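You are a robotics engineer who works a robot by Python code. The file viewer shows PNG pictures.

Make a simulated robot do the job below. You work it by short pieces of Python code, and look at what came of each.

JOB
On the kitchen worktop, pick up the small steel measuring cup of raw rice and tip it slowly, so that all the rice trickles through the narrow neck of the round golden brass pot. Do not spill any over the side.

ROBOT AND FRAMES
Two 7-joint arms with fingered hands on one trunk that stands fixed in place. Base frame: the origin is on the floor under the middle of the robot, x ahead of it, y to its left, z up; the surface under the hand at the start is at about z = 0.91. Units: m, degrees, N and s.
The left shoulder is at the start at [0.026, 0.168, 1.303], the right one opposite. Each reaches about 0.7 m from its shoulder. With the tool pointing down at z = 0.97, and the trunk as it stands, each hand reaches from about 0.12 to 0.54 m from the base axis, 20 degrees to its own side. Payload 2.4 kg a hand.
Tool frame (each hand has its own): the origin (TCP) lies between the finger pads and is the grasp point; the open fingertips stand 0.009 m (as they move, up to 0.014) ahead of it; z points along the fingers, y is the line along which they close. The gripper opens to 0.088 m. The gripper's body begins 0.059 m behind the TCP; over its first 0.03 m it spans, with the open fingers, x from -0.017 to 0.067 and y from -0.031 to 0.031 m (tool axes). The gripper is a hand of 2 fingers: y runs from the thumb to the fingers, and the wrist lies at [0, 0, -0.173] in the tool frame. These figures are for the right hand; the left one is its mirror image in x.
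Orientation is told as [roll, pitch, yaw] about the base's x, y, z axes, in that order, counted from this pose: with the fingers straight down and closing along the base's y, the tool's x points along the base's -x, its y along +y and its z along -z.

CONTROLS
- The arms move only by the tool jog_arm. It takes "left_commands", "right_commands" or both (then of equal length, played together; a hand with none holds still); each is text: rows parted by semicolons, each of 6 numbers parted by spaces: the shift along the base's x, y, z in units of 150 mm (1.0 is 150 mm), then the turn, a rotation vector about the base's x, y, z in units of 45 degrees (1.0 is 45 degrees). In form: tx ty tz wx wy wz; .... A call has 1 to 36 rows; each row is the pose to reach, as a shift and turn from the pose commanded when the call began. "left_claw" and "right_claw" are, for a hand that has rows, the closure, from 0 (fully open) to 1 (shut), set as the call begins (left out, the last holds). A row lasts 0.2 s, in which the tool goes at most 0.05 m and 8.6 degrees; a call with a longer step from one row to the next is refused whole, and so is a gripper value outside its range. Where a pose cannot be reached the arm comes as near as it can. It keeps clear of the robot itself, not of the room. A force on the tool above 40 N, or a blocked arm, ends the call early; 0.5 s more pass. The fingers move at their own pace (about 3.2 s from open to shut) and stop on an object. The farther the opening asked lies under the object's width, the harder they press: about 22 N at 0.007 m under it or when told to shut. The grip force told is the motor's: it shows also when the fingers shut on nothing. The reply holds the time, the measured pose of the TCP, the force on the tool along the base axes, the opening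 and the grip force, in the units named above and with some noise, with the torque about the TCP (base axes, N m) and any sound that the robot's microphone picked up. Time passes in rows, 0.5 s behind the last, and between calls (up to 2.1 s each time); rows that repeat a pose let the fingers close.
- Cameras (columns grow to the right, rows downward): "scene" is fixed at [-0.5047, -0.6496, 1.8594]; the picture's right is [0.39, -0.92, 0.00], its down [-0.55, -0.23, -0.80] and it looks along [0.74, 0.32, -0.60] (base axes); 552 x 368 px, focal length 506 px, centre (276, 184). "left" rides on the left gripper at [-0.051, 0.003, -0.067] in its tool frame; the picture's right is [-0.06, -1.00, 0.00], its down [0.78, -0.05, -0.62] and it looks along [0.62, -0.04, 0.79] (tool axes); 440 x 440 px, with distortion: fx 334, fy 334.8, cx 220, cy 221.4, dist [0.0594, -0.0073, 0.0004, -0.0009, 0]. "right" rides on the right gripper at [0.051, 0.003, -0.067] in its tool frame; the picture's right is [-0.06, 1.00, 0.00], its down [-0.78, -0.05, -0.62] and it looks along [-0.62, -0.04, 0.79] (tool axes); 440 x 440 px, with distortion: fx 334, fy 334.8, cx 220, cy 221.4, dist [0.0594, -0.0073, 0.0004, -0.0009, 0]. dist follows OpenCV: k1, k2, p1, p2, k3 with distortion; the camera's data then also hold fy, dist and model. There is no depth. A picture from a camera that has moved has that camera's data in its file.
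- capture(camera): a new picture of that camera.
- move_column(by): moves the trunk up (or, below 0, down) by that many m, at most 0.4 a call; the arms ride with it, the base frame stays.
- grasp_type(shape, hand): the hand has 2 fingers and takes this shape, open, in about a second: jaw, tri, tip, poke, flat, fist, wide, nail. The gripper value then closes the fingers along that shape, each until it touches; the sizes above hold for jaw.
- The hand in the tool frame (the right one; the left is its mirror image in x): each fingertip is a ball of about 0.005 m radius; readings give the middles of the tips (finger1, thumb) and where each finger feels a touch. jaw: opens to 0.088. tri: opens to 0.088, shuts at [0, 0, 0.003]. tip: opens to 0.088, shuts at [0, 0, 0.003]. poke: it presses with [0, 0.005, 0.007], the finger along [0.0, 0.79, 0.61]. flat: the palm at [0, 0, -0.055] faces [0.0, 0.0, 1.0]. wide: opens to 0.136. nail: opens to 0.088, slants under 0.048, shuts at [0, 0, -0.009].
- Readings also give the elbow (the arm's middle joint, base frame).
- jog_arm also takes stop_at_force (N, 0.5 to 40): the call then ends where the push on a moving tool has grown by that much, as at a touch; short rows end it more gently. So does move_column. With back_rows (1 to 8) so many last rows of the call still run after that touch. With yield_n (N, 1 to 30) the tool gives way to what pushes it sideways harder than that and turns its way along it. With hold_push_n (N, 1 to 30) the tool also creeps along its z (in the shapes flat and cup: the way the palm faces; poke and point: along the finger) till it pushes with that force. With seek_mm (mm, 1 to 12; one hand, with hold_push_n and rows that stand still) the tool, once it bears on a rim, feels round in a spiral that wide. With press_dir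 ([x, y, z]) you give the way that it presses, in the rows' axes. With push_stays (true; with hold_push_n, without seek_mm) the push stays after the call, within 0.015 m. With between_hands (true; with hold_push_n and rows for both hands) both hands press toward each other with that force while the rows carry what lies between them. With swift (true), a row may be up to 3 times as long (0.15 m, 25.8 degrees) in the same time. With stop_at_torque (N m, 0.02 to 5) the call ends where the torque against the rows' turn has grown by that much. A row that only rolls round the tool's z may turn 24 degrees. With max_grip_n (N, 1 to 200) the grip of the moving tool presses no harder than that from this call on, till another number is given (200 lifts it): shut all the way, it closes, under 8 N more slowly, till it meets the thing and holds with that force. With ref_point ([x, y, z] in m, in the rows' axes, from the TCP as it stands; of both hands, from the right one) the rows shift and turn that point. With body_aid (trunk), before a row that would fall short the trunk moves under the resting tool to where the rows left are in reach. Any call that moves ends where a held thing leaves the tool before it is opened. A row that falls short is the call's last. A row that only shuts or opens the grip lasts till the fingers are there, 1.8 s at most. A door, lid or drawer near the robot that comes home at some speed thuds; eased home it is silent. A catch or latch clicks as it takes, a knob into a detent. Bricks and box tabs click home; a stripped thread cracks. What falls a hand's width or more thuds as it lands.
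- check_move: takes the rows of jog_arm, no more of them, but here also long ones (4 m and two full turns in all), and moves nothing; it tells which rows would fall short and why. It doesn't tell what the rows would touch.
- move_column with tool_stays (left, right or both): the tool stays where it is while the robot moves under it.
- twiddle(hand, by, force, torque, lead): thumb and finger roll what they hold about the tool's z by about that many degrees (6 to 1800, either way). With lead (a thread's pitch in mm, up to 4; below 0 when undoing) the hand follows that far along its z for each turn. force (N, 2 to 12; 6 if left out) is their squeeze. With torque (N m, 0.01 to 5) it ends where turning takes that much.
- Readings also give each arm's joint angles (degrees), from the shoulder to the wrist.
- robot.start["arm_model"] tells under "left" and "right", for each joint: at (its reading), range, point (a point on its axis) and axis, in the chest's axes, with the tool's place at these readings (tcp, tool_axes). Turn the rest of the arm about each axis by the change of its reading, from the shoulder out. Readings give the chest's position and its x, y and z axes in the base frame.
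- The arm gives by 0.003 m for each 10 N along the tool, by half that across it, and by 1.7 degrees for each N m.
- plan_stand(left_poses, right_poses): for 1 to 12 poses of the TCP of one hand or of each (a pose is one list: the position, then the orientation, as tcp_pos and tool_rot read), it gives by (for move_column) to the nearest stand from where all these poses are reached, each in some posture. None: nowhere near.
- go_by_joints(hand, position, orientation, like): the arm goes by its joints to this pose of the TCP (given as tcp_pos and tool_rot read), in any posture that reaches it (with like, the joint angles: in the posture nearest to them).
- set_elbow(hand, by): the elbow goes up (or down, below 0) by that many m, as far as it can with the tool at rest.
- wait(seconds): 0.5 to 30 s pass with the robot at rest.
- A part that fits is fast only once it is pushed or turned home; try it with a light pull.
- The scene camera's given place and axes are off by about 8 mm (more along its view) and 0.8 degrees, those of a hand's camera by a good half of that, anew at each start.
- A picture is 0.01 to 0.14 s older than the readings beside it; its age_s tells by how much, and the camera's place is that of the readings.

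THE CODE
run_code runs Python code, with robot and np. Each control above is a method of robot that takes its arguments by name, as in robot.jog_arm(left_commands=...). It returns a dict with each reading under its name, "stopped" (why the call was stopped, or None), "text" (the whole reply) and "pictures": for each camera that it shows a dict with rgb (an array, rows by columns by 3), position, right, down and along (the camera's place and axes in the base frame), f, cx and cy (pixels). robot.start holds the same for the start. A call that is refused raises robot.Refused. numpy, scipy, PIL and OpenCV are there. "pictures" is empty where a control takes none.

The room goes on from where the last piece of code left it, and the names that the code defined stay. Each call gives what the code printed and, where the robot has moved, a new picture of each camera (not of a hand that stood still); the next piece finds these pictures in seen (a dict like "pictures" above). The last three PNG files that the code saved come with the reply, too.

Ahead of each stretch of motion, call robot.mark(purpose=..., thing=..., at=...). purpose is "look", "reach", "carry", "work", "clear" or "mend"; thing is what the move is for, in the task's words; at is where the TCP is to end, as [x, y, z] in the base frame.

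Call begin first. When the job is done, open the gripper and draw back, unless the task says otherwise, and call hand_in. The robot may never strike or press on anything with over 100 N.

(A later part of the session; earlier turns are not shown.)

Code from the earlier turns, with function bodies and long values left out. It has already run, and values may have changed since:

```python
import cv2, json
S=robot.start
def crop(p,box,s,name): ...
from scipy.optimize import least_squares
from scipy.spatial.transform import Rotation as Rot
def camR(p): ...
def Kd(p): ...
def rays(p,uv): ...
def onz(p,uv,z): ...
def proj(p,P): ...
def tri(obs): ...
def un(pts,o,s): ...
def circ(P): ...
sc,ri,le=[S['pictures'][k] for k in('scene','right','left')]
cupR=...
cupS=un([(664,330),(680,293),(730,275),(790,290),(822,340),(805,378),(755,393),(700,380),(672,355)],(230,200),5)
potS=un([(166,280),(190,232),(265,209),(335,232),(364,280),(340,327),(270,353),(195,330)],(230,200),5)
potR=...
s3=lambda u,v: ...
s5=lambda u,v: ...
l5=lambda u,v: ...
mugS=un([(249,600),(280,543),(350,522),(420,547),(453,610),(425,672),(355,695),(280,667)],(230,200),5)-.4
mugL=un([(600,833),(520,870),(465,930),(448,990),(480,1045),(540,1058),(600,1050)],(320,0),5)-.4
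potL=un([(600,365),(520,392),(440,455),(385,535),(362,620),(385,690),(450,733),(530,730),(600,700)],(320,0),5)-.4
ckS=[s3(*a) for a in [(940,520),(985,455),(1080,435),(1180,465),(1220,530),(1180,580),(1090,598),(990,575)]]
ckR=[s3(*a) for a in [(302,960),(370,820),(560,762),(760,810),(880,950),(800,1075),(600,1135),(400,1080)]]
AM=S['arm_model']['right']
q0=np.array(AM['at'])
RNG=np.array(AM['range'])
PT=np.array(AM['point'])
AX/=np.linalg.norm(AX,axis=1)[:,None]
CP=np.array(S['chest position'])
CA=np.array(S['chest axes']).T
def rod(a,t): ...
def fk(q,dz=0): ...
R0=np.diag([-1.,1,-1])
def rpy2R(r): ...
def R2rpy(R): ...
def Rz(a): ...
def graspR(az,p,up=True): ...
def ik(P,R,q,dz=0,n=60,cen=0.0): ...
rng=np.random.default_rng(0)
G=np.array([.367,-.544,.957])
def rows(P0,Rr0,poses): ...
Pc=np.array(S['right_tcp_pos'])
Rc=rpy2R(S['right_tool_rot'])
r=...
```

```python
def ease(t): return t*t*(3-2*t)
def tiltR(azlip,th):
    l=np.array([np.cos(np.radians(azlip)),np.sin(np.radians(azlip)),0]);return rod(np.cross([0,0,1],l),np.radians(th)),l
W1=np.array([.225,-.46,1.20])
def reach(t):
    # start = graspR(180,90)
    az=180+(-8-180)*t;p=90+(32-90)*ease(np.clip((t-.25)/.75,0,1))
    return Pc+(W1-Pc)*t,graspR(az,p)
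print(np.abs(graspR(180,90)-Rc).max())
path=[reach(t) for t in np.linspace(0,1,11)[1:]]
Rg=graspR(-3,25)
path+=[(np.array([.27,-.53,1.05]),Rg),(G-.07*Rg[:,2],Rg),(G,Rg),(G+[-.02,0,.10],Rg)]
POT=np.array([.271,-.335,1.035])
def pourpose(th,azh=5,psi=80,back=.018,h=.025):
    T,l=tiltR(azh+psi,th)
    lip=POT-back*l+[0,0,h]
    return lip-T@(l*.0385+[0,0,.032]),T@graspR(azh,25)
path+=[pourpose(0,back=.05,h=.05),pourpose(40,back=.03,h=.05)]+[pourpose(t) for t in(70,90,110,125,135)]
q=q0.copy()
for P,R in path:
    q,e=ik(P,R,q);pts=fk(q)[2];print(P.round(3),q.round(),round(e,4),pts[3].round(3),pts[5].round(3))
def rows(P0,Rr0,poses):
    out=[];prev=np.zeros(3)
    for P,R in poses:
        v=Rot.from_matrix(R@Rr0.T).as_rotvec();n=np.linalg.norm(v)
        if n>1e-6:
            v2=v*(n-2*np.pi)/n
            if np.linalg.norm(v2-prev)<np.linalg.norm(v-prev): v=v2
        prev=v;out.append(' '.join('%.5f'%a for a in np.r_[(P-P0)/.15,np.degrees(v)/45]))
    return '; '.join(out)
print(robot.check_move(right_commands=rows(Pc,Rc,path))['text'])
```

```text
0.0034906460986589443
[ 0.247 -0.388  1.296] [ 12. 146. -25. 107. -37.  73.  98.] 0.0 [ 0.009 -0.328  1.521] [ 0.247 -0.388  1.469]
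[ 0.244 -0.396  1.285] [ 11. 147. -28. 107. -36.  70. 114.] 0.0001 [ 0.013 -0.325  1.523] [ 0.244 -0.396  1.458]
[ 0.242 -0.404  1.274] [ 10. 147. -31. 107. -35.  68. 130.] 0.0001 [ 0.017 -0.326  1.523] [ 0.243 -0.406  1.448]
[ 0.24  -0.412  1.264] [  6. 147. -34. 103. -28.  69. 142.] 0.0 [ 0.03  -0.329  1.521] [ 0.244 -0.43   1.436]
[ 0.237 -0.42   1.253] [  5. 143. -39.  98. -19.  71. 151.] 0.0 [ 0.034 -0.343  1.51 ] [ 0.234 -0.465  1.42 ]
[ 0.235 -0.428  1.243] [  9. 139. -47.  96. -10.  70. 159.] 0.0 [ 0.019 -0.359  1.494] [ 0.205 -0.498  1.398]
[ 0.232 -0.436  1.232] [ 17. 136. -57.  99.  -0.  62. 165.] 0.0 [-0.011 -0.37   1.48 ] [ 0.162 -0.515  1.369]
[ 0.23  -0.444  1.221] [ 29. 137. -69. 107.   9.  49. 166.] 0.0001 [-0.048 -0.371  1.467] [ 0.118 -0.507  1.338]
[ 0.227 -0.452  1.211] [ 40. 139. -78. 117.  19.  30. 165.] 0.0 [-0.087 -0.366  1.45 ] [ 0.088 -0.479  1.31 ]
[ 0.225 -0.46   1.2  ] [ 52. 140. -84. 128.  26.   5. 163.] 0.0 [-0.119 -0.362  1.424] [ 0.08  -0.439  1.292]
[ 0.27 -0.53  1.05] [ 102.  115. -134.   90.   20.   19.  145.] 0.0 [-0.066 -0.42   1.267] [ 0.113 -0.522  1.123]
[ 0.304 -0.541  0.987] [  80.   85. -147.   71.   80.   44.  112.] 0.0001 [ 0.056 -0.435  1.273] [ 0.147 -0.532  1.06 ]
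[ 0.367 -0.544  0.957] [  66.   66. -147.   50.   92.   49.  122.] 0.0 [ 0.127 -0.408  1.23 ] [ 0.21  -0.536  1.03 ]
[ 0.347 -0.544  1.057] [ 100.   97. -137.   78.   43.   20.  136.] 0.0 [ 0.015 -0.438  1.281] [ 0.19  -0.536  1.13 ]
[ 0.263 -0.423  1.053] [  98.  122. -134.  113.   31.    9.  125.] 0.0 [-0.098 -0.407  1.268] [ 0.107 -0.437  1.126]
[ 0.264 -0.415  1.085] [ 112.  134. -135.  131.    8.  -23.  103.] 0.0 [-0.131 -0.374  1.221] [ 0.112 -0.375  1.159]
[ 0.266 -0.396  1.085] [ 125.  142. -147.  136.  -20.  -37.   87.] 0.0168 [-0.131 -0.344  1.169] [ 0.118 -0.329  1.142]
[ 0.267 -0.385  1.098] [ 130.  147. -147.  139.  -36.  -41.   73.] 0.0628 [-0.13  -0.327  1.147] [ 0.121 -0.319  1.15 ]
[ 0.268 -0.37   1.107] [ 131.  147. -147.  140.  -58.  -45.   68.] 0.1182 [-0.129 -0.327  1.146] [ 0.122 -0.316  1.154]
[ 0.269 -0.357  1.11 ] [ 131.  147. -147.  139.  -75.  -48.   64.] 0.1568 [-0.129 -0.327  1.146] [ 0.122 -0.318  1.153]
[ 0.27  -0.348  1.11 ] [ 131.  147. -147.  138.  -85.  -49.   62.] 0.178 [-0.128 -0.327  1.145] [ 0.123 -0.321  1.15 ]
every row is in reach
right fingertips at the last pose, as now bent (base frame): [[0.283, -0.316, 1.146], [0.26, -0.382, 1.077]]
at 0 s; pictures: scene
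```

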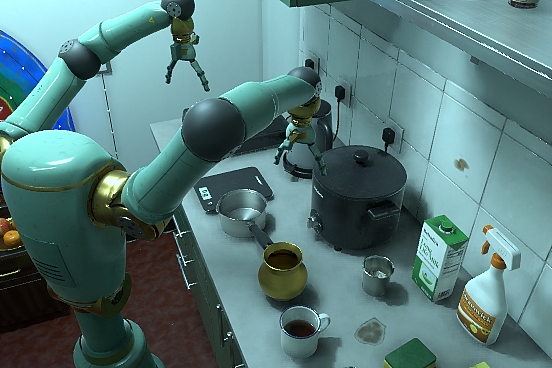

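```python
CAMP=np.array([.051,.003,-.067]);CAMR=Rc.T@camR(ri);print(CAMR.T.round(4),Rc.T@(ri['position']-Pc))
def fake(P,R):
    M=R@CAMR;return dict(ri,position=P+R@CAMP,right=M[:,0],down=M[:,1],along=M[:,2])
def ring(c,r,n=48):
    a=np.linspace(0,2*np.pi,n,endpoint=False);return np.array(c)+r*np.c_[np.cos(a),np.sin(a),0*a]
CUP=np.array([.367,-.544,.99])
W1=np.array([.265,-.43,1.205]);RW1=graspR(5,42)
f=fake(W1,RW1)
for c,r in((POT,.046),(CUP,.0385)):
    u=proj(f,ring(c,r));print(u.min(0).round(),u.max(0).round())
def reach(t):
    az=180+(5-180)*t;p=90+(42-90)*ease(np.clip((t-.1)/.9,0,1))
    return Pc+(W1-Pc)*t,graspR(az,p)
path=[reach(t) for t in np.linspace(0,1,11)[1:]]
Rg=graspR(0,25)
path+=[(np.array([.28,-.52,1.08]),graspR(2,32)),(G-.07*Rg[:,2],Rg),(G,Rg),(G+[-.02,0,.10],Rg)]
path+=[pourpose(0,35,back=.05,h=.05),pourpose(40,35,back=.03,h=.05)]+[pourpose(t,35) for t in(70,90,110,125,135)]
for cen in(0,.01):
  q=q0.copy()
  for P,R in path:
    q,e=ik(P,R,q,n=25,cen=cen);pts=fk(q)[2];print(P.round(3),q.round(),round(e,4),pts[3].round(3),pts[5].round(3))
print(robot.check_move(right_commands=rows(Pc,Rc,path))['text'])
```

```text
[[-0.0625  0.998   0.0012]
 [-0.7839 -0.0485 -0.6188]
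 [-0.6177 -0.0396  0.7855]] [ 0.05101102  0.00442516 -0.06769604]
[ 47. 187.] [167. 307.]
[318. 114.] [407. 195.]
[ 0.251 -0.385  1.296] [ 11. 146. -24. 107. -37.  73.  98.] 0.0 [ 0.012 -0.328  1.521] [ 0.251 -0.385  1.469]
[ 0.252 -0.39   1.286] [  8. 147. -26. 105. -34.  71. 112.] 0.0001 [ 0.024 -0.324  1.524] [ 0.256 -0.393  1.459]
[ 0.254 -0.395  1.276] [  4. 147. -28. 102. -29.  72. 124.] 0.0001 [ 0.041 -0.325  1.523] [ 0.265 -0.41   1.448]
[ 0.256 -0.4    1.266] [ -0. 146. -31.  97. -22.  74. 134.] 0.0 [ 0.055 -0.331  1.517] [ 0.268 -0.435  1.435]
[ 0.257 -0.405  1.256] [ -2. 143. -35.  94. -13.  75. 144.] 0.0 [ 0.058 -0.343  1.507] [ 0.26  -0.464  1.418]
[ 0.259 -0.41   1.246] [  1. 140. -41.  93.  -5.  72. 152.] 0.0 [ 0.049 -0.356  1.497] [ 0.238 -0.488  1.398]
[ 0.26  -0.415  1.235] [  6. 138. -48.  97.   3.  65. 160.] 0.0 [ 0.028 -0.364  1.49 ] [ 0.206 -0.5    1.376]
[ 0.262 -0.42   1.225] [ 13. 138. -56. 104.  11.  53. 164.] 0.0 [ 0.003 -0.366  1.487] [ 0.173 -0.494  1.354]
[ 0.263 -0.425  1.215] [ 20. 139. -62. 114.  19.  36. 167.] 0.0 [-0.021 -0.363  1.485] [ 0.148 -0.473  1.335]
[ 0.265 -0.43   1.205] [ 25. 139. -64. 123.  27.  16. 169.] 0.0 [-0.04  -0.362  1.48 ] [ 0.137 -0.441  1.321]
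[ 0.28 -0.52  1.08] [  60.  110. -102.   94.   30.   21.  147.] 0.0 [-0.034 -0.43   1.333] [ 0.133 -0.525  1.172]
[ 0.304 -0.544  0.987] [  77.   84. -147.   67.   76.   47.  117.] 0.0 [ 0.063 -0.434  1.27 ] [ 0.147 -0.544  1.06 ]
[ 0.367 -0.544  0.957] [  64.   65. -147.   46.   89.   51.  127.] 0.0001 [ 0.129 -0.405  1.223] [ 0.21  -0.544  1.03 ]
[ 0.347 -0.544  1.057] [ 101.   96. -140.   75.   36.   24.  141.] 0.0 [ 0.019 -0.438  1.28 ] [ 0.19  -0.544  1.13 ]
[ 0.308 -0.415  1.053] [  91.  100. -129.   88.    7.   42.  147.] 0.0 [-0.002 -0.437  1.286] [ 0.18  -0.505  1.126]
[ 0.305 -0.408  1.085] [  97.  115. -125.  111.  -10.   14.  125.] 0.0 [-0.066 -0.422  1.278] [ 0.154 -0.449  1.159]
[ 0.297 -0.391  1.085] [ 115.  128. -140.  120.  -25.    1.  101.] 0.0001 [-0.104 -0.392  1.222] [ 0.132 -0.402  1.136]
[ 0.292 -0.38   1.098] [ 124.  138. -144.  124.  -39.   -1.   88.] 0.0 [-0.123 -0.36   1.181] [ 0.121 -0.379  1.126]
[ 0.286 -0.367  1.107] [ 133.  147. -145.  125.  -44.    6.   64.] 0.0272 [-0.121 -0.327  1.14 ] [ 0.126 -0.366  1.12 ]
[ 0.28  -0.355  1.11 ] [ 136.  147. -147.  124.  -16.   13.   18.] 0.0525 [-0.115 -0.327  1.134] [ 0.133 -0.364  1.115]
[ 0.277 -0.347  1.11 ] [ 134.  147. -147.  123.   10.   18.  -17.] 0.0512 [-0.12  -0.327  1.138] [ 0.126 -0.368  1.108]
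[ 0.251 -0.385  1.296] [ 12. 144. -23. 107. -39.  74.  99.] 0.0 [ 0.01  -0.333  1.517] [ 0.251 -0.385  1.469]
[ 0.252 -0.39   1.286] [  9. 146. -25. 105. -36.  72. 113.] 0.0 [ 0.022 -0.329  1.521] [ 0.256 -0.393  1.459]
[ 0.254 -0.395  1.276] [  4. 146. -27. 102. -31.  73. 126.] 0.0 [ 0.038 -0.33   1.52 ] [ 0.265 -0.41   1.448]
[ 0.256 -0.4    1.266] [  1. 144. -30.  97. -24.  75. 136.] 0.0 [ 0.05  -0.338  1.513] [ 0.268 -0.435  1.435]
[ 0.257 -0.405  1.256] [ -0. 141. -34.  94. -16.  76. 146.] 0.0 [ 0.053 -0.349  1.503] [ 0.26  -0.464  1.418]
[ 0.259 -0.41   1.246] [  2. 138. -40.  93.  -7.  73. 154.] 0.0 [ 0.044 -0.36   1.493] [ 0.238 -0.488  1.398]
[ 0.26  -0.415  1.235] [  7. 137. -48.  97.   2.  65. 160.] 0.0 [ 0.026 -0.365  1.488] [ 0.206 -0.5    1.376]
[ 0.262 -0.42   1.225] [ 13. 138. -56. 104.  12.  53. 164.] 0.0 [ 0.004 -0.365  1.488] [ 0.173 -0.494  1.354]
[ 0.263 -0.425  1.215] [ 18. 140. -62. 114.  23.  37. 164.] 0.0 [-0.016 -0.361  1.488] [ 0.148 -0.473  1.335]
[ 0.265 -0.43   1.205] [ 23. 140. -64. 123.  34.  17. 163.] 0.0 [-0.034 -0.359  1.486] [ 0.137 -0.441  1.321]
[ 0.28 -0.52  1.08] [ 51. 109. -97.  94.  39.  23. 140.] 0.0 [-0.026 -0.431  1.342] [ 0.133 -0.525  1.172]
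[ 0.304 -0.544  0.987] [  61.   85. -127.   67.   72.   45.  118.] 0.0 [ 0.055 -0.435  1.266] [ 0.147 -0.544  1.06 ]
[ 0.367 -0.544  0.957] [  54.   69. -125.   46.   75.   46.  128.] 0.0 [ 0.111 -0.411  1.219] [ 0.21  -0.544  1.03 ]
[ 0.347 -0.544  1.057] [  75.   94. -118.   75.   45.   26.  136.] 0.0 [ 0.027 -0.438  1.289] [ 0.19  -0.544  1.13 ]
[ 0.308 -0.415  1.053] [  68.   98. -111.   88.   17.   43.  141.] 0.0 [ 0.01  -0.438  1.299] [ 0.18  -0.505  1.126]
[ 0.305 -0.408  1.085] [  85.  112. -118.  111.   18.   14.  100.] 0.0 [-0.054 -0.427  1.299] [ 0.154 -0.449  1.159]
[ 0.297 -0.391  1.085] [ 115.  128. -140.  120.    6.    0.   69.] 0.0 [-0.104 -0.392  1.223] [ 0.132 -0.402  1.136]
[ 0.292 -0.38   1.098] [ 124.  138. -144.  124.   -7.   -1.   56.] 0.0 [-0.123 -0.358  1.18 ] [ 0.121 -0.379  1.126]
[ 0.286 -0.367  1.107] [ 132.  147. -146.  125.  -18.    5.   39.] 0.0155 [-0.126 -0.327  1.144] [ 0.121 -0.364  1.114]
[ 0.28  -0.355  1.11 ] [ 134.  147. -147.  124.   -4.   12.    8.] 0.0444 [-0.119 -0.327  1.137] [ 0.129 -0.364  1.113]
[ 0.277 -0.347  1.11 ] [ 133.  147. -147.  123.   16.   19.  -22.] 0.0483 [-0.122 -0.327  1.14 ] [ 0.123 -0.368  1.106]
right hand would fall short: row 19, 20, 21 (row 19: joint 2, 3 at its end (1 is at the shoulder); short by 0.005 m and 5.0 degrees; another posture of the arm reaches the last pose; with body_aid the robot looks for a place from which the rows are in reach)
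right fingertips at the last pose, as now bent (base frame): [[0.273, -0.311, 1.146], [0.285, -0.38, 1.077]]
at 0 s; pictures: scene
```

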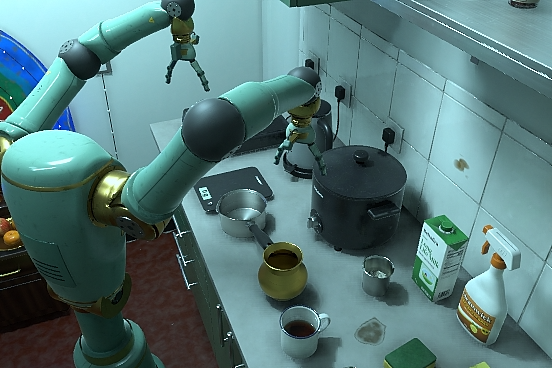

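```python
from scipy.spatial.transform import Slerp
def dense(start,keys,dp=.02,da=5):
    out=[];P,R=start
    for P2,R2 in keys:
        v=Rot.from_matrix(R2@R.T).as_rotvec();n=max(1,int(np.ceil(max(np.linalg.norm(P2-P)/dp,np.degrees(np.linalg.norm(v))/da))))
        out+=[(P+(P2-P)*k/n,Rot.from_rotvec(v*k/n).as_matrix()@R) for k in range(1,n+1)];P,R=P2,R2
    return out
def sim(q,poses,cen=.003):
    Q=[]
    for P,R in poses:
        q,e=ik(P,R,q,n=14,cen=cen);Q.append(np.r_[q,e])
    return np.array(Q)
W1=np.array([.275,-.445,1.19]);AZ1,P1=25,45;RW1=graspR(AZ1,P1)
f=fake(W1,RW1)
for c,r in((POT,.046),(CUP,.0385)):
    u=proj(f,ring(c,r));print(u.min(0).round(),u.max(0).round())
def reach(t):
    az=180+(AZ1-180)*t;p=90+(P1-90)*ease(t)
    s=1-(1-t)**1.5
    return Pc+(W1-Pc)*s,graspR(az,p)
pa=[reach(t) for t in np.linspace(0,1,25)[1:]]
Qa=sim(q0,pa);print(Qa[2::3].round())
pb=dense(pa[-1],[(np.array([.28,-.52,1.08]),graspR(8,32)),(G-.07*Rg[:,2],Rg),(G,Rg),(G+[-.02,0,.08],Rg)])
Qb=sim(Qa[-1,:7],pb);print(Qb[::3].round())
for azh in(40,55,70):
  for psi in(60,75,90):
    keys=[pourpose(0,azh,psi,back=.06,h=.05),pourpose(40,azh,psi,back=.03,h=.05)]+[pourpose(t,azh,psi) for t in(70,90,110,125,135)]
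    Qc=sim(Qb[-1,:7],dense(pb[-1],keys))
    print(azh,psi,'minJ6',Qc[:,5].min().round(),'margin',np.minimum(Qc[:,:7]-RNG[:,0],RNG[:,1]-Qc[:,:7]).min(0).round(),'err',Qc[:,7].max().round(4),'end',Qc[-1,:7].round(),fk(Qc[-1,:7])[2][[3,5]].round(2).tolist())
```

```text
[ 26. 132.] [152. 256.]
[335. 146.] [432. 237.]
[[  9. 144. -24. 105. -38.  73.  99.   0.]
 [  1. 144. -26. 100. -32.  73. 112.   0.]
 [ -5. 141. -28.  93. -25.  76. 123.   0.]
 [ -9. 137. -31.  86. -16.  79. 133.   0.]
 [ -8. 132. -36.  83.  -6.  78. 143.   0.]
 [ -2. 129. -44.  86.   3.  70. 152.   0.]
 [  5. 130. -54.  94.  13.  57. 157.   0.]
 [ 11. 134. -60. 106.  24.  40. 160.   0.]]
[[ 13. 130. -62. 104.  25.  37. 158.   0.]
 [ 22. 118. -72.  98.  31.  33. 149.   0.]
 [ 32. 108. -85.  89.  42.  33. 137.   0.]
 [ 37.  96. -95.  77.  58.  37. 124.   0.]
 [ 37.  83. -98.  63.  67.  42. 121.   0.]
 [ 40.  71. -98.  46.  59.  40. 131.   0.]
 [ 44.  83. -96.  63.  58.  34. 128.   0.]]
40 60 minJ6 -95.0 margin [ 95.  32.  18.   2. 113.  20.  35.] err 0.0 end [  67.   90. -129.  139.  -51.  -95.   74.] [[0.04, -0.44, 1.28], [0.12, -0.27, 1.11]]
40 75 minJ6 -6.0 margin [ 36.   0.   0.  16. 115.  63.  31.] err 0.0572 end [ 134.  147. -147.  126.   13.   11.  -23.] [[-0.12, -0.33, 1.14], [0.13, -0.36, 1.12]]
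40 90 minJ6 32.0 margin [101.  44.  17.  33.  91.  35.  27.] err 0.0 end [  66.   93. -130.  106.   69.   80.  -46.] [[0.02, -0.44, 1.28], [0.13, -0.41, 1.06]]
55 60 minJ6 -72.0 margin [97. 33. 15.  7. 98. 43. 26.] err 0.0 end [  71.  100. -132.  135.  -66.  -72.   81.] [[-0.01, -0.44, 1.3], [0.11, -0.31, 1.11]]
55 75 minJ6 14.0 margin [ 42.   5.   0.  24. 116.  49.  23.] err 0.0168 end [ 128.  142. -147.  118.    9.   26.   -8.] [[-0.13, -0.34, 1.16], [0.11, -0.39, 1.09]]
55 90 minJ6 33.0 margin [112.  49.  35.  43. 107.  33.  20.] err 0.0 end [  51.   91. -112.   96.   55.   82.  -31.] [[0.03, -0.44, 1.28], [0.15, -0.44, 1.06]]
70 60 minJ6 -6.0 margin [ 39.   0.   2.  14. 104.  28.  23.] err 0.0295 end [ 131.  147. -145.  129.  -53.    8.   43.] [[-0.13, -0.33, 1.15], [0.12, -0.35, 1.13]]
70 75 minJ6 34.0 margin [ 78.  40.   4.  34. 113.  32.  22.] err 0.0 end [  92.  106. -143.  108.   51.   57.  -35.] [[-0.03, -0.43, 1.28], [0.13, -0.42, 1.09]]
70 90 minJ6 33.0 margin [105.  55.  51.  54. 117.  27.  20.] err 0.0 end [ 39.  87. -96.  86.  42.  88. -16.] [[0.05, -0.44, 1.27], [0.18, -0.47, 1.06]]
at 0 s; pictures: none, as the robot has not moved
```

```python
cmd=[Pc.copy(),Rc.copy()];LOG=[]
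def retime(start,poses,dp=.03,da=7.5,ramp=3):
    al=[start]+list(poses)
    d=[max(np.linalg.norm(b[0]-a[0])/dp,np.degrees(Rot.from_matrix(b[1]@a[1].T).magnitude())/da,1e-6) for a,b in zip(al,al[1:])]
    s=np.r_[0,np.cumsum(d)];n=1
    while True:
        v=np.minimum(1,np.minimum(np.arange(1,n+1),np.arange(n,0,-1))/ramp)
        if v.sum()>=s[-1]:break
        n+=1
    u=np.minimum(np.cumsum(v)/v.sum()*s[-1],s[-1])
    sl=Slerp(s,Rot.from_matrix([a[1] for a in al]));PP=np.array([a[0] for a in al])
    return [(np.array([np.interp(x,s,PP[:,k]) for k in range(3)]),sl(x).as_matrix()) for x in u]
def go(poses,**kw):
    r=robot.jog_arm(right_commands=rows(cmd[0],cmd[1],poses),**kw);LOG.append(r)
    if r['stopped']: cmd[:]=[np.array(r['right_tcp_pos']),rpy2R(r['right_tool_rot'])]
    else: cmd[:]=[poses[-1][0].copy(),poses[-1][1].copy()]
    print('rows',len(poses),'cmd',cmd[0].round(4),R2rpy(cmd[1]).round(1))
    print('\n'.join(l for l in r['text'].split('\n') if not l.startswith('left')))
    return r
robot.mark(purpose='reach',thing='steel measuring cup of rice',at=G.tolist())
r=go(retime(tuple(cmd),pa))
```

```text
rows 24 cmd [ 0.275 -0.445  1.19 ] [   0.   45. -155.]
clock: 6.0
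right_tcp_pos: [0.2731, -0.4434, 1.1909]
right_tool_rot: [-0.4, 44.7, -155.1]
right_force: [0.4, 0.0, -0.1]
right_wrist_torque: [0.01, 0.0, 0.0]
right_grip_width: 0.0879
right_grasp_force: 0.0
right_shape: jaw
right_fingertips: [[-0.0006, 0.0484, 0.0031], [0.0001, -0.0501, 0.0033]]
right_joint angles: [13.6, 134.2, -60.6, 107.5, 20.7, 38.9, 162.5]
right_elbow: [0.005, -0.3798, 1.4702]
right joints allow a turn about the tool's z of: [30.0, -360.0]
trunk travel left (down, up): [-0.532, 0.318]
chest position: [0.0083, -0.0016, 1.303]
chest axes: [[0.9997, 0.0, -0.0248], [0.0, 1.0, 0.002], [0.0248, -0.002, 0.9997]]
at 6 s; pictures: scene, right
```

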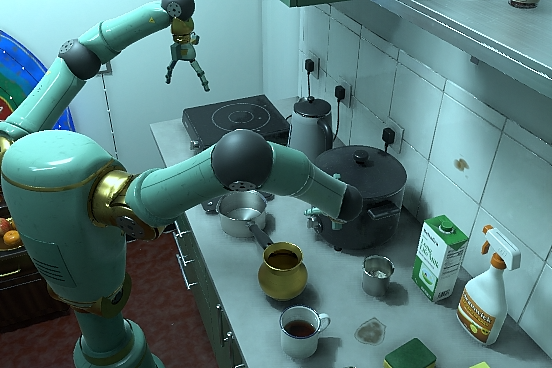

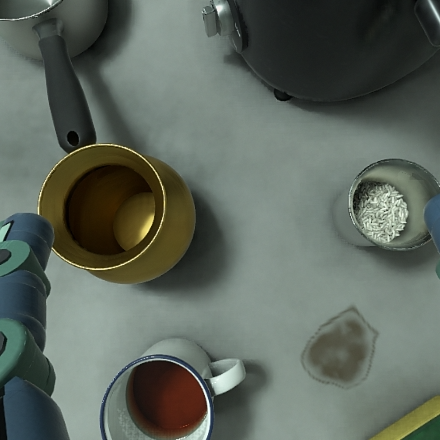

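```python
c1=robot.capture(camera='right');r1=c1['pictures']['right'];print({k:v for k,v in c1.items() if k!='pictures'})
print({k:v for k,v in r1.items() if k!='rgb'});print({k:v for k,v in seen['right'].items() if k!='rgb'})
sc1=seen['scene']
crop(r1,(25,120,205,295),6,'a.png');crop(r1,(320,145,440,265),8,'b.png');crop(r1,(0,0,440,440),3,'c.png')
```

```text
{'stopped': None, 'text': 'taken', 'taken': ''}
{'position': array([ 0.264 , -0.4495,  1.2747]), 'right': array([ 0.3855, -0.9214, -0.0492]), 'down': array([-0.9188, -0.3785, -0.112 ]), 'along': array([ 0.0845,  0.0884, -0.9925]), 'f': 334.0, 'cx': 220.0, 'cy': 221.4, 'fy': 334.8, 'dist': array([ 0.0594, -0.0073,  0.0004, -0.0009,  0.    ]), 'model': 'radial', 'age_s': 0.114}
{'position': array([ 0.264 , -0.4495,  1.2747]), 'right': array([ 0.3855, -0.9214, -0.0492]), 'down': array([-0.9188, -0.3785, -0.112 ]), 'along': array([ 0.0845,  0.0884, -0.9925]), 'f': 334.0, 'cx': 220.0, 'cy': 221.4, 'fy': 334.8, 'dist': array([ 0.0594, -0.0073,  0.0004, -0.0009,  0.    ]), 'model': 'radial', 'age_s': 0.114}
at 6 s; pictures: a.png, b.png, c.png
```

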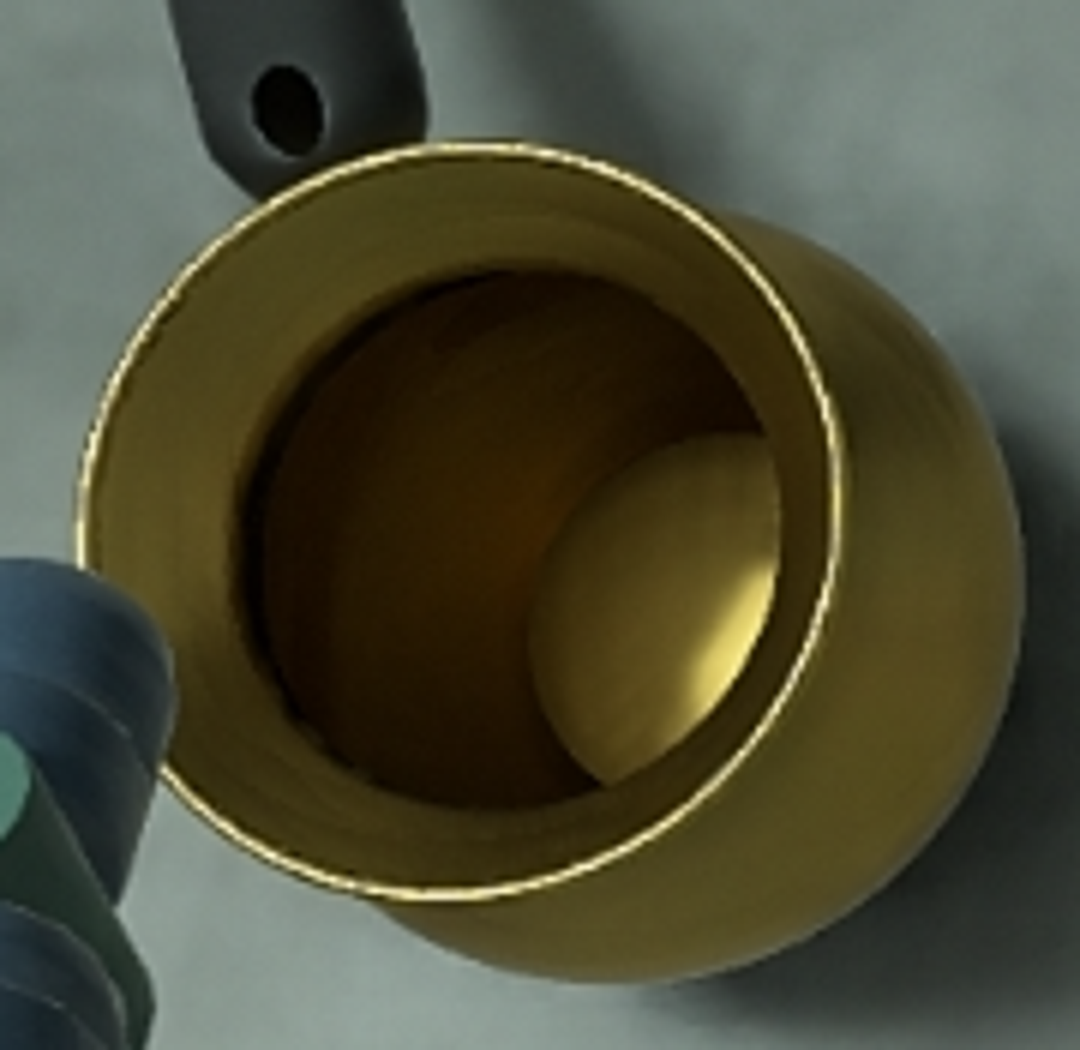

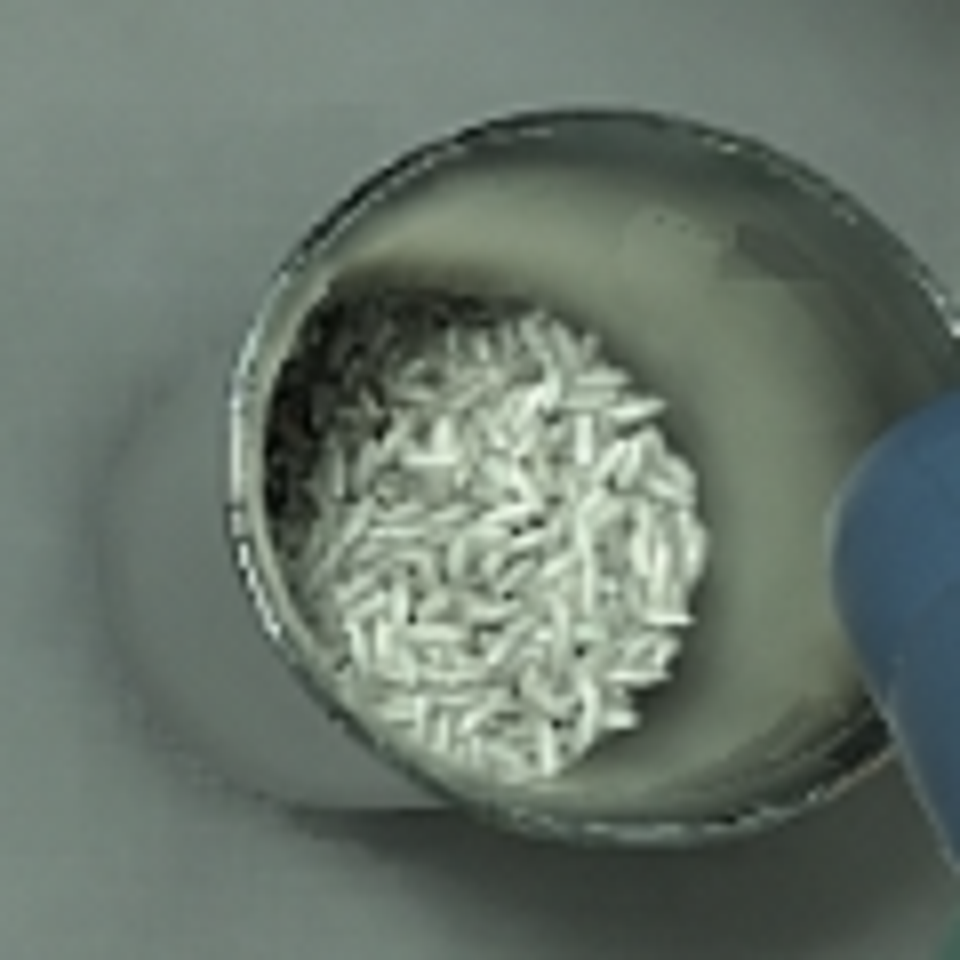

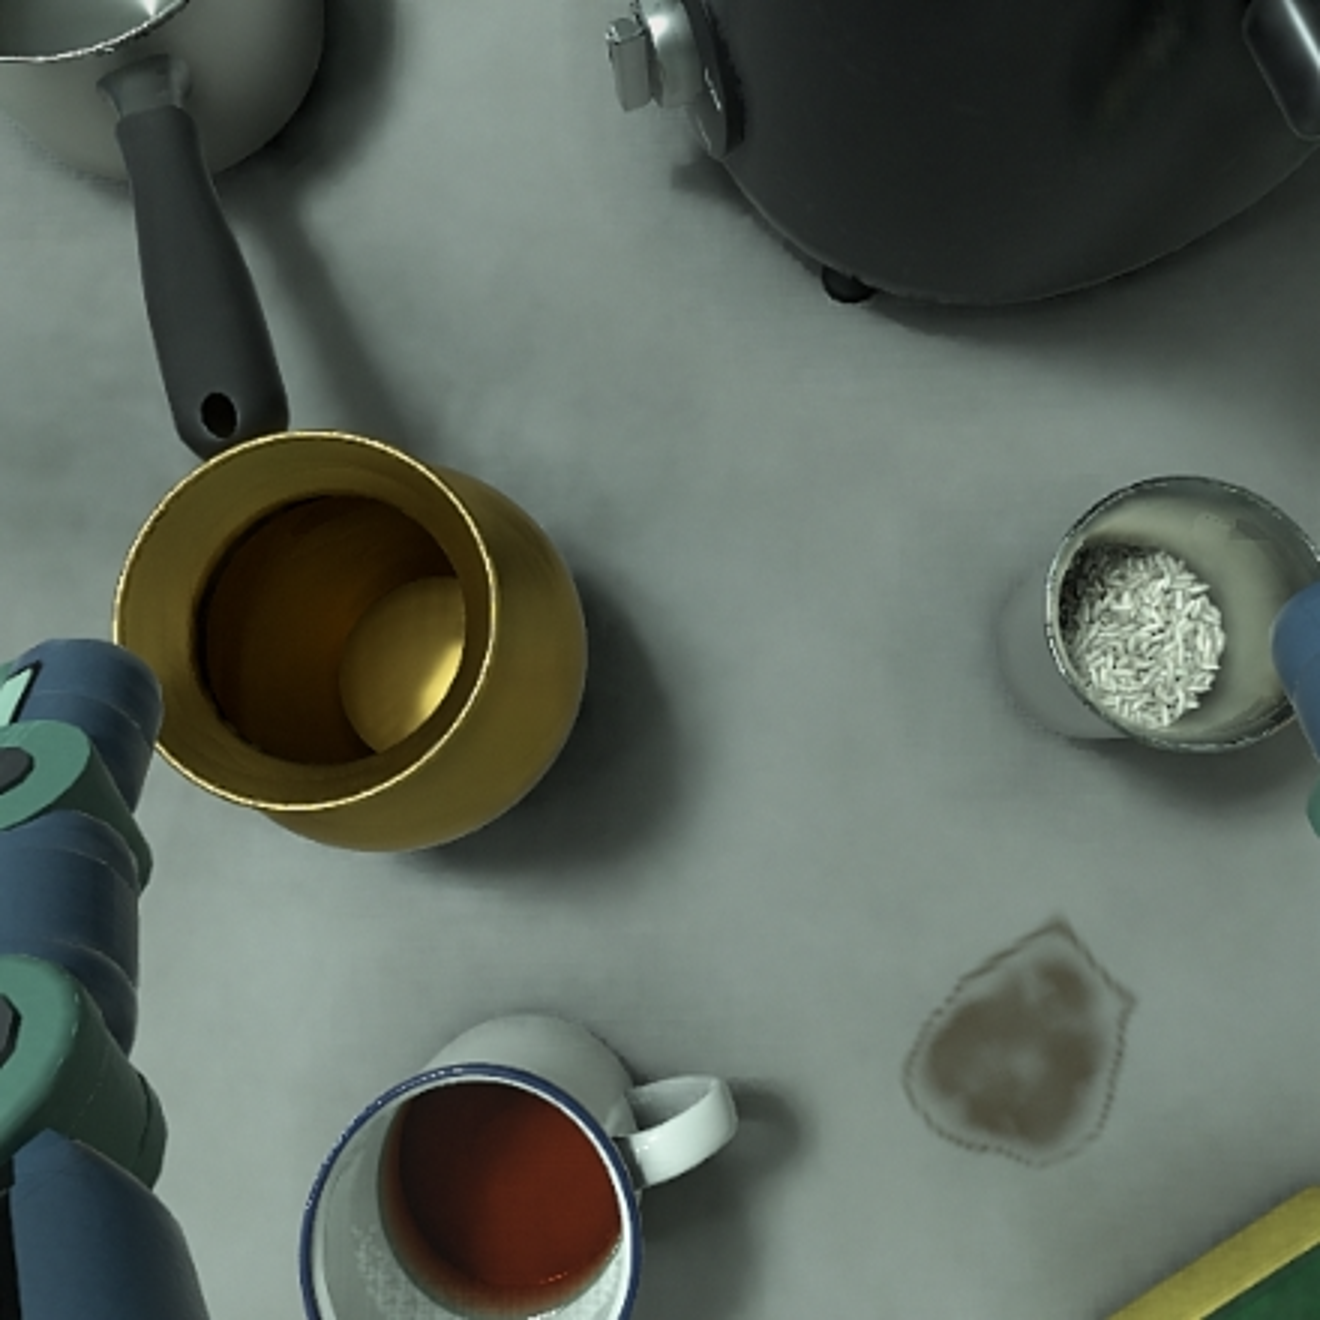

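```python
def U(pts,o,s): return (np.array(pts,float)+.5)/s+np.array(o)-.5
pot1=U([(480,147),(600,170),(700,222),(780,305),(825,410),(836,500),(815,635),(750,750),(660,830),(550,880),(430,895),(300,868),(200,805),(82,540),(95,440),(150,325),(240,228),(350,170)],(25,120),6)
cup1=U([(600,106),(720,126),(830,185),(920,270),(880,765),(780,825),(660,847),(540,838),(440,802),(340,728),(262,625),(228,500),(240,370),(300,250),(390,168),(490,120)],(320,145),8)
mug1=U([(301,1260),(325,1160),(390,1090),(475,1063),(560,1090),(622,1160),(642,1240),(630,1310)],(0,0),3)
views={'sc':(sc,0),'le':(le,1),'r0':(ri,2),'r1':(r1,2)}
circs={'pot':[np.r_[POT,.046],{'sc':potS-.4,'le':potL,'r0':potR-.42,'r1':pot1}],
 'cup':[np.r_[CUP,.0385],{'sc':cupS-.4,'r0':cupR-.44,'r1':cup1}],
 'mug':[np.array([.137,-.427,1,.043]),{'sc':mugS,'le':mugL,'r1':mug1}]}
pnts={'st1':[np.array([.274,-.563,.91]),{'sc':s5(722,588),'r0':s3(194,140),'r1':s3(1060,918)}],
 'st2':[np.array([.26,-.59,.91]),{'sc':s5(779,632),'r0':s3(103,100),'r1':s3(1135,1000)}],
 'hole':[np.array([.307,-.283,1.02]),{'sc':s5(197,220),'r0':s3(955,266),'le':l5(390,352),'r1':s3(219,415)}],
 'foot':[np.array([.457,-.417,.92]),{'sc':s3(1013,748),'r0':s3(608,523),'r1':s3(845,290)}]}
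def adj(p,e):
    M=camR(p);M2=M@Rot.from_rotvec(e[3:]).as_matrix()
    return dict(p,position=p['position']+M@e[:3],right=M2[:,0],down=M2[:,1],along=M2[:,2])
toolcam=dict(ri,position=CAMP,right=CAMR[:,0],down=CAMR[:,1],along=CAMR[:,2])
print('tips nominal',(proj(toolcam,[[0,-.0447,.003],[0,.0437,.003]])+.33)*3)
def BA():
    vk=list(views);nv=len(vk)
    x0=np.r_[np.zeros(18+6*nv),np.concatenate([c[0] for c in circs.values()]),np.concatenate([c[0] for c in pnts.values()])]
    def unpack(x):
        E=x[:18].reshape(3,6);N=x[18:18+6*nv].reshape(nv,6);o=18+6*nv
        C=dict(zip(circs,x[o:o+4*len(circs)].reshape(-1,4)));Pn=dict(zip(pnts,x[o+4*len(circs):].reshape(-1,3)))
        return E,N,{k:adj(views[k][0],E[views[k][1]]+N[i]) for i,k in enumerate(vk)},C,Pn
    def res(x):
        E,N,V,C,Pn=unpack(x)
        o=[E[0]/[.006,.006,.01,.01,.01,.01],(E[1:]/[.003,.003,.005,.006,.006,.006]).ravel(),(N/[.0005,.0005,.0005,.002,.002,.002]).ravel()]
        for k,c in C.items():
            for v,uv in circs[k][1].items():
                P=onz(V[v],uv,c[2]);d=np.linalg.norm(c[:3]-V[v]['position'])
                o.append((np.linalg.norm(P[:,:2]-c[:2],axis=1)-c[3])/d*V[v]['f']/.8)
        for k,X in Pn.items():
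            for v,uv in pnts[k][1].items(): o.append((proj(V[v],X)[0]-uv)/(2 if k=='foot' else .8))
        o.append([(Pn['st1'][2]-.91)/.004,(Pn['st1'][2]-Pn['st2'][2])/.0003])
        t=proj(adj(toolcam,E[2]),[[0,-.0447,.003],[0,.0437,.003]])[:,0]
        o.append((t-[53.7,423.3])/6)
        return np.concatenate(o)
    s=least_squares(res,x0,x_scale=.01);sd=np.sqrt(np.diag(np.linalg.inv(s.jac.T@s.jac)))
    print('cost',s.cost,len(s.fun));E,N,V,C,Pn=unpack(s.x);print(E.round(4));o=18+6*nv
    for i,k in enumerate(C):print(k,C[k].round(4),sd[o+4*i:o+4*i+4].round(4))
    for k in Pn:print(k,Pn[k].round(4))
    return E,V,C,Pn
E,V,C,Pn=BA()
neck=U([(520,270),(640,292),(740,385),(780,510),(745,660),(640,770),(500,810),(370,780),(270,670),(243,530),(290,390),(400,300)],(25,120),6)
for z in(1.0,1.005,1.01,1.015,1.02):print('neck',z,circ(onz(V['r1'],neck,z)))
rice=U([(540,310),(630,370),(690,470),(705,550),(680,660),(620,740),(550,780),(400,285)],(320,145),8)
for z in(.92,.93,.94,.95):print('rice',z,np.linalg.norm(onz(V['r1'],rice,z)[:,:2]-C['cup'][:2],axis=1).round(4))
base=U([(170,385),(115,470),(105,580),(150,700),(250,785)],(320,145),8)
print('base',np.linalg.norm(onz(V['r1'],base,.914)[:,:2]-C['cup'][:2],axis=1).round(4))
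print('mug handle',onz(V['r1'],[s3(738,1115)],.975))
```

```text
tips nominal [[ 150.39588341  653.47009691]
 [1186.45755342  601.51153522]]
cost 16.34501649068731 186
[[-0.0009 -0.0022 -0.01   -0.0039  0.0034  0.0043]
 [-0.0012 -0.0013 -0.0026  0.0007  0.003  -0.003 ]
 [-0.003  -0.0047  0.0055  0.0062 -0.0013  0.0012]]
pot [ 0.2674 -0.3382  1.0331  0.0458] [0.0009 0.0007 0.002  0.0003]
cup [ 0.3607 -0.5457  0.9907  0.0379] [0.0016 0.0013 0.0028 0.0004]
mug [ 0.1364 -0.4313  0.9951  0.0437] [0.0012 0.0011 0.0023 0.0004]
st1 [ 0.2718 -0.5683  0.9159]
st2 [ 0.2569 -0.5984  0.916 ]
hole [ 0.3075 -0.2862  1.0154]
foot [ 0.4513 -0.4211  0.9187]
neck 1.0 (array([ 0.2673, -0.3309]), np.float64(0.0375), np.float64(0.0003))
neck 1.005 (array([ 0.2673, -0.333 ]), np.float64(0.0368), np.float64(0.0003))
neck 1.01 (array([ 0.2673, -0.3351]), np.float64(0.0361), np.float64(0.0003))
neck 1.015 (array([ 0.2673, -0.3372]), np.float64(0.0354), np.float64(0.0003))
neck 1.02 (array([ 0.2673, -0.3393]), np.float64(0.0347), np.float64(0.0003))
rice 0.92 [0.0418 0.0439 0.0441 0.0436 0.0414 0.0387 0.0356 0.0378]
rice 0.93 [0.0374 0.0389 0.039  0.0386 0.0372 0.0355 0.0334 0.0348]
rice 0.94 [0.0331 0.0339 0.0338 0.0337 0.0331 0.0326 0.0317 0.0321]
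rice 0.95 [0.0291 0.0289 0.0286 0.0288 0.0293 0.0302 0.0305 0.0299]
base [0.0319 0.0302 0.0286 0.0286 0.0297]
mug handle [[ 0.18680089 -0.48523422  0.975     ]]
at 6 s; pictures: none, as the robot has not moved
```

```python
def bez(ctrl,t):
    c=[np.array(a,float) for a in ctrl]
    while len(c)>1:c=[a+(b-a)*t for a,b in zip(c,c[1:])]
    return c[0]
G=np.array([.3607,-.5457,.957]);Rg=graspR(0,23)
PRE=G-.058*Rg[:,2]
pb=[(bez([W1,[.272,-.52,1.10],PRE-.035*Rg[:,2]+[0,0,.02],PRE],t),graspR(AZ1*(1-t),P1+(23-P1)*t)) for t in np.linspace(0,1,40)[1:]]
pb=retime(tuple(cmd),pb,dp=.025)
Q=sim(np.array(r['right_joint angles']),pb);print(Q[::2].round());print(fk(Q[-1,:7])[2][[3,5]])
print(robot.check_move(right_commands=rows(*cmd,pb))['text'])
robot.mark(purpose='reach',thing='steel measuring cup of rice',at=G.tolist())
r=go(pb)
r2=robot.capture(camera='right')['pictures']['right'];crop(r2,(0,0,440,440),3,'a.png')
```

```text
[[ 13. 131. -61. 105.  21.  39. 162.   0.]
 [ 16. 124. -66.  99.  23.  38. 157.   0.]
 [ 21. 115. -72.  92.  27.  37. 151.   0.]
 [ 27. 105. -81.  83.  35.  38. 142.   0.]
 [ 31.  95. -90.  73.  50.  41. 131.   0.]
 [ 30.  85. -94.  64.  66.  45. 121.   0.]]
[[ 0.05223367 -0.43210214  1.24988336]
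 [ 0.14792403 -0.54560361  1.04734825]]
every row is in reach
right fingertips at the last pose, as now bent (base frame): [[0.31, -0.593, 0.979], [0.309, -0.494, 0.979]]
rows 12 cmd [ 0.3073 -0.5457  0.9797] [  0.  67. 180.]
clock: 8.7
right_tcp_pos: [0.3061, -0.5454, 0.9798]
right_tool_rot: [-1.0, 66.7, 179.4]
right_force: [-0.8, -0.8, 0.1]
right_wrist_torque: [0.02, 0.01, 0.02]
right_grip_width: 0.0879
right_grasp_force: 0.1
right_shape: jaw
right_fingertips: [[-0.0006, 0.0484, 0.0031], [0.0001, -0.0501, 0.0033]]
right_joint angles: [25.2, 84.6, -88.4, 64.9, 68.6, 45.2, 118.8]
right_elbow: [0.0499, -0.4348, 1.2532]
right joints allow a turn about the tool's z of: [50.0, -290.0]
trunk travel left (down, up): [-0.532, 0.318]
chest position: [0.0086, -0.0029, 1.3024]
chest axes: [[0.9997, 0.0001, -0.025], [0.0, 1.0, 0.0023], [0.025, -0.0023, 0.9997]]
at 9 s; pictures: scene, right, a.png
```

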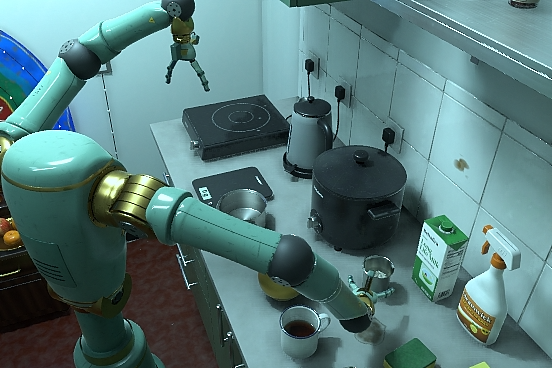

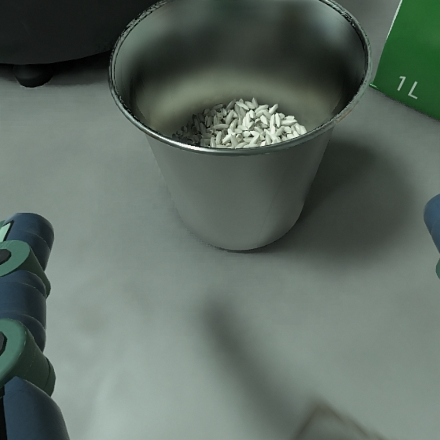

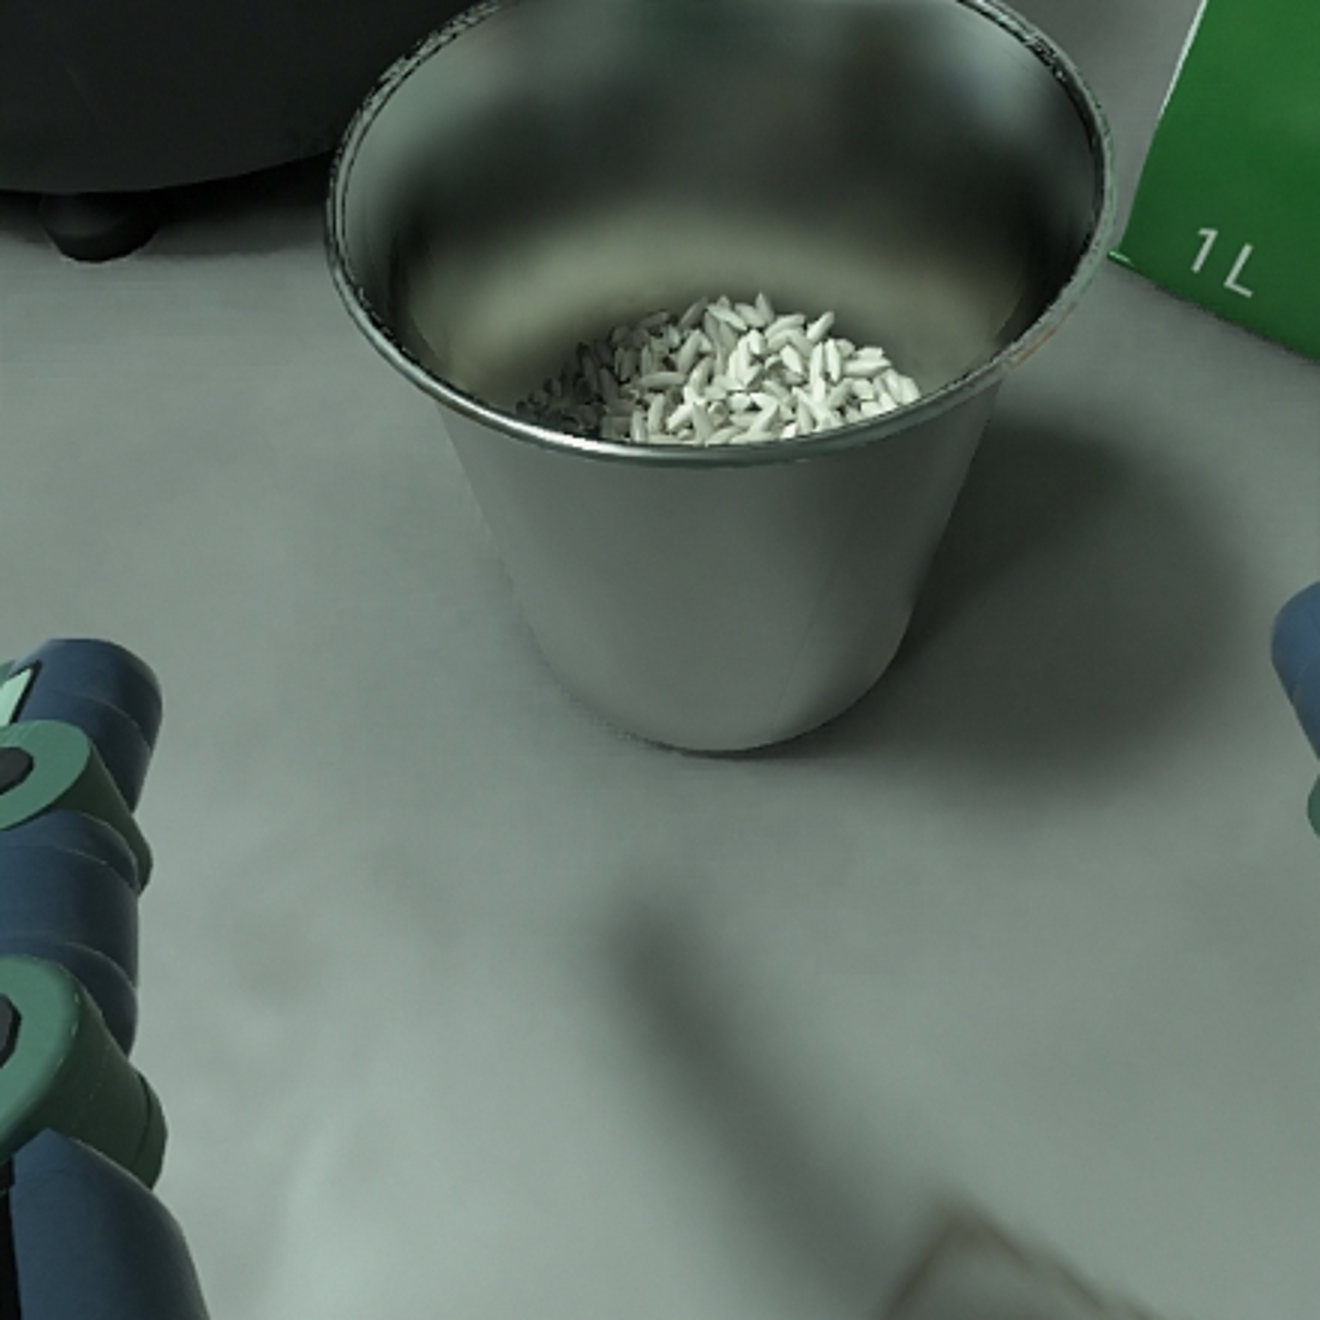

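```python
views['r2']=(r2,2)
circs['cup'][1]['r2']=U([(480,3),(400,58),(345,135),(325,220),(342,300),(400,372),(490,427),(600,459),(720,467),(840,452),(950,411),(1040,350),(1100,268),(1117,185),(1098,100),(1050,35),(1005,3)],(0,0),3)
pnts['st1'][1]['r2']=s3(955,1203)
pnts['milk']=[np.array([.432,-.619,.915]),{'sc':s5(910,388),'r0':s3(197,507),'r2':s3(1110,256)}]
E,V,C,Pn=BA()
b=U([(560,680),(640,738),(725,752),(810,732),(880,680)],(0,0),3)
for z in (.912,.916,.92):print(z,np.linalg.norm(onz(V['r2'],b,z)[:,:2]-C['cup'][:2],axis=1).round(4))
TC=adj(toolcam,E[2]);print(TC['position'],(proj(TC,[[0,-.0447,.003],[0,.0437,.003]])+.33)*3)
```

```text
cost 24.058620094506164 217
[[-0.0015 -0.0033 -0.0194 -0.0046  0.0041  0.0044]
 [-0.0015 -0.0013 -0.0025  0.0005  0.0029 -0.0036]
 [-0.0035 -0.0046  0.0046  0.0057  0.0016 -0.0028]]
pot [ 0.2671 -0.3384  1.0321  0.046 ] [0.0008 0.0006 0.0017 0.0002]
cup [ 0.3631 -0.5479  0.987   0.0385] [0.001  0.0006 0.0013 0.0002]
mug [ 0.1355 -0.4327  0.9932  0.0441] [0.0011 0.0009 0.0019 0.0003]
st1 [ 0.2731 -0.5715  0.9123]
st2 [ 0.258  -0.6016  0.9123]
hole [ 0.3071 -0.2861  1.0145]
foot [ 0.4543 -0.4213  0.9143]
milk [ 0.4353 -0.6274  0.9098]
0.912 [0.0311 0.0308 0.0307 0.0306 0.031 ]
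0.916 [0.0318 0.0324 0.0325 0.0322 0.0318]
0.92 [0.0327 0.0339 0.0342 0.0337 0.0327]
[ 0.05196336 -0.00048972 -0.06051306] [[ 163.11067327  713.27634895]
 [1261.81627203  663.8180347 ]]
at 9 s; pictures: none, as the robot has not moved
```

```python
G=np.array([.3635,-.548,.954])
robot.mark(purpose='reach',thing='steel measuring cup of rice',at=G.tolist())
r=go(retime(tuple(cmd),[(G,Rg)],dp=.014,ramp=2))
if not r['stopped'] and np.linalg.norm(r['right_force'])<3:
    r=go([(G,Rg)]*2,right_claw=1,max_grip_n=22)
r3=robot.capture(camera='right')['pictures']['right'];crop(r3,(0,0,440,440),3,'a.png')
crop(robot.capture(camera='scene')['pictures']['scene'],(320,230,420,330),8,'b.png')
```

```text
rows 6 cmd [ 0.3635 -0.548   0.954 ] [  0.  67. 180.]
clock: 10.3
right_tcp_pos: [0.3642, -0.5476, 0.9545]
right_tool_rot: [-1.0, 66.6, 179.5]
right_force: [0.5, 0.1, -0.9]
right_wrist_torque: [0.02, 0.03, -0.01]
right_grip_width: 0.0879
right_grasp_force: 0.0
right_shape: jaw
right_fingertips: [[-0.0006, 0.0484, 0.0031], [0.0001, -0.0501, 0.0033]]
right_joint angles: [32.5, 70.6, -87.8, 44.9, 56.0, 41.8, 131.2]
right_elbow: [0.0865, -0.4107, 1.2039]
right joints allow a turn about the tool's z of: [40.0, -340.0]
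trunk travel left (down, up): [-0.532, 0.318]
chest position: [0.0089, -0.0028, 1.3024]
chest axes: [[0.9997, 0.0, -0.0253], [0.0, 1.0, 0.0023], [0.0253, -0.0023, 0.9997]]
rows 2 cmd [ 0.3635 -0.548   0.954 ] [  0.  67. 180.]
clock: 12.5
right_tcp_pos: [0.364, -0.5476, 0.9544]
right_tool_rot: [-0.9, 66.6, 179.5]
right_force: [-0.6, 0.7, 1.0]
right_mean force: [0.15, -0.14, 0.05]
right_wrist_torque: [0.0, 0.04, 0.01]
right_grip_width: 0.0564
right_grasp_force: 22.1
right_shape: jaw
right_fingertips: [[0.0005, 0.0343, 0.0032], [0.0001, -0.0352, 0.0032]]
right_touch: [[0.0003, 0.0316, 0.0034], [-0.0005, -0.0323, 0.0022]]
right_joint angles: [32.4, 70.6, -87.8, 45.0, 56.1, 41.8, 131.0]
right_elbow: [0.0865, -0.4107, 1.2039]
right joints allow a turn about the tool's z of: [40.0, -340.0]
trunk travel left (down, up): [-0.532, 0.318]
chest position: [0.0089, -0.0029, 1.3024]
chest axes: [[0.9997, 0.0001, -0.0253], [0.0, 1.0, 0.0023], [0.0253, -0.0023, 0.9997]]
at 13 s; pictures: scene, right, a.png, b.png
```

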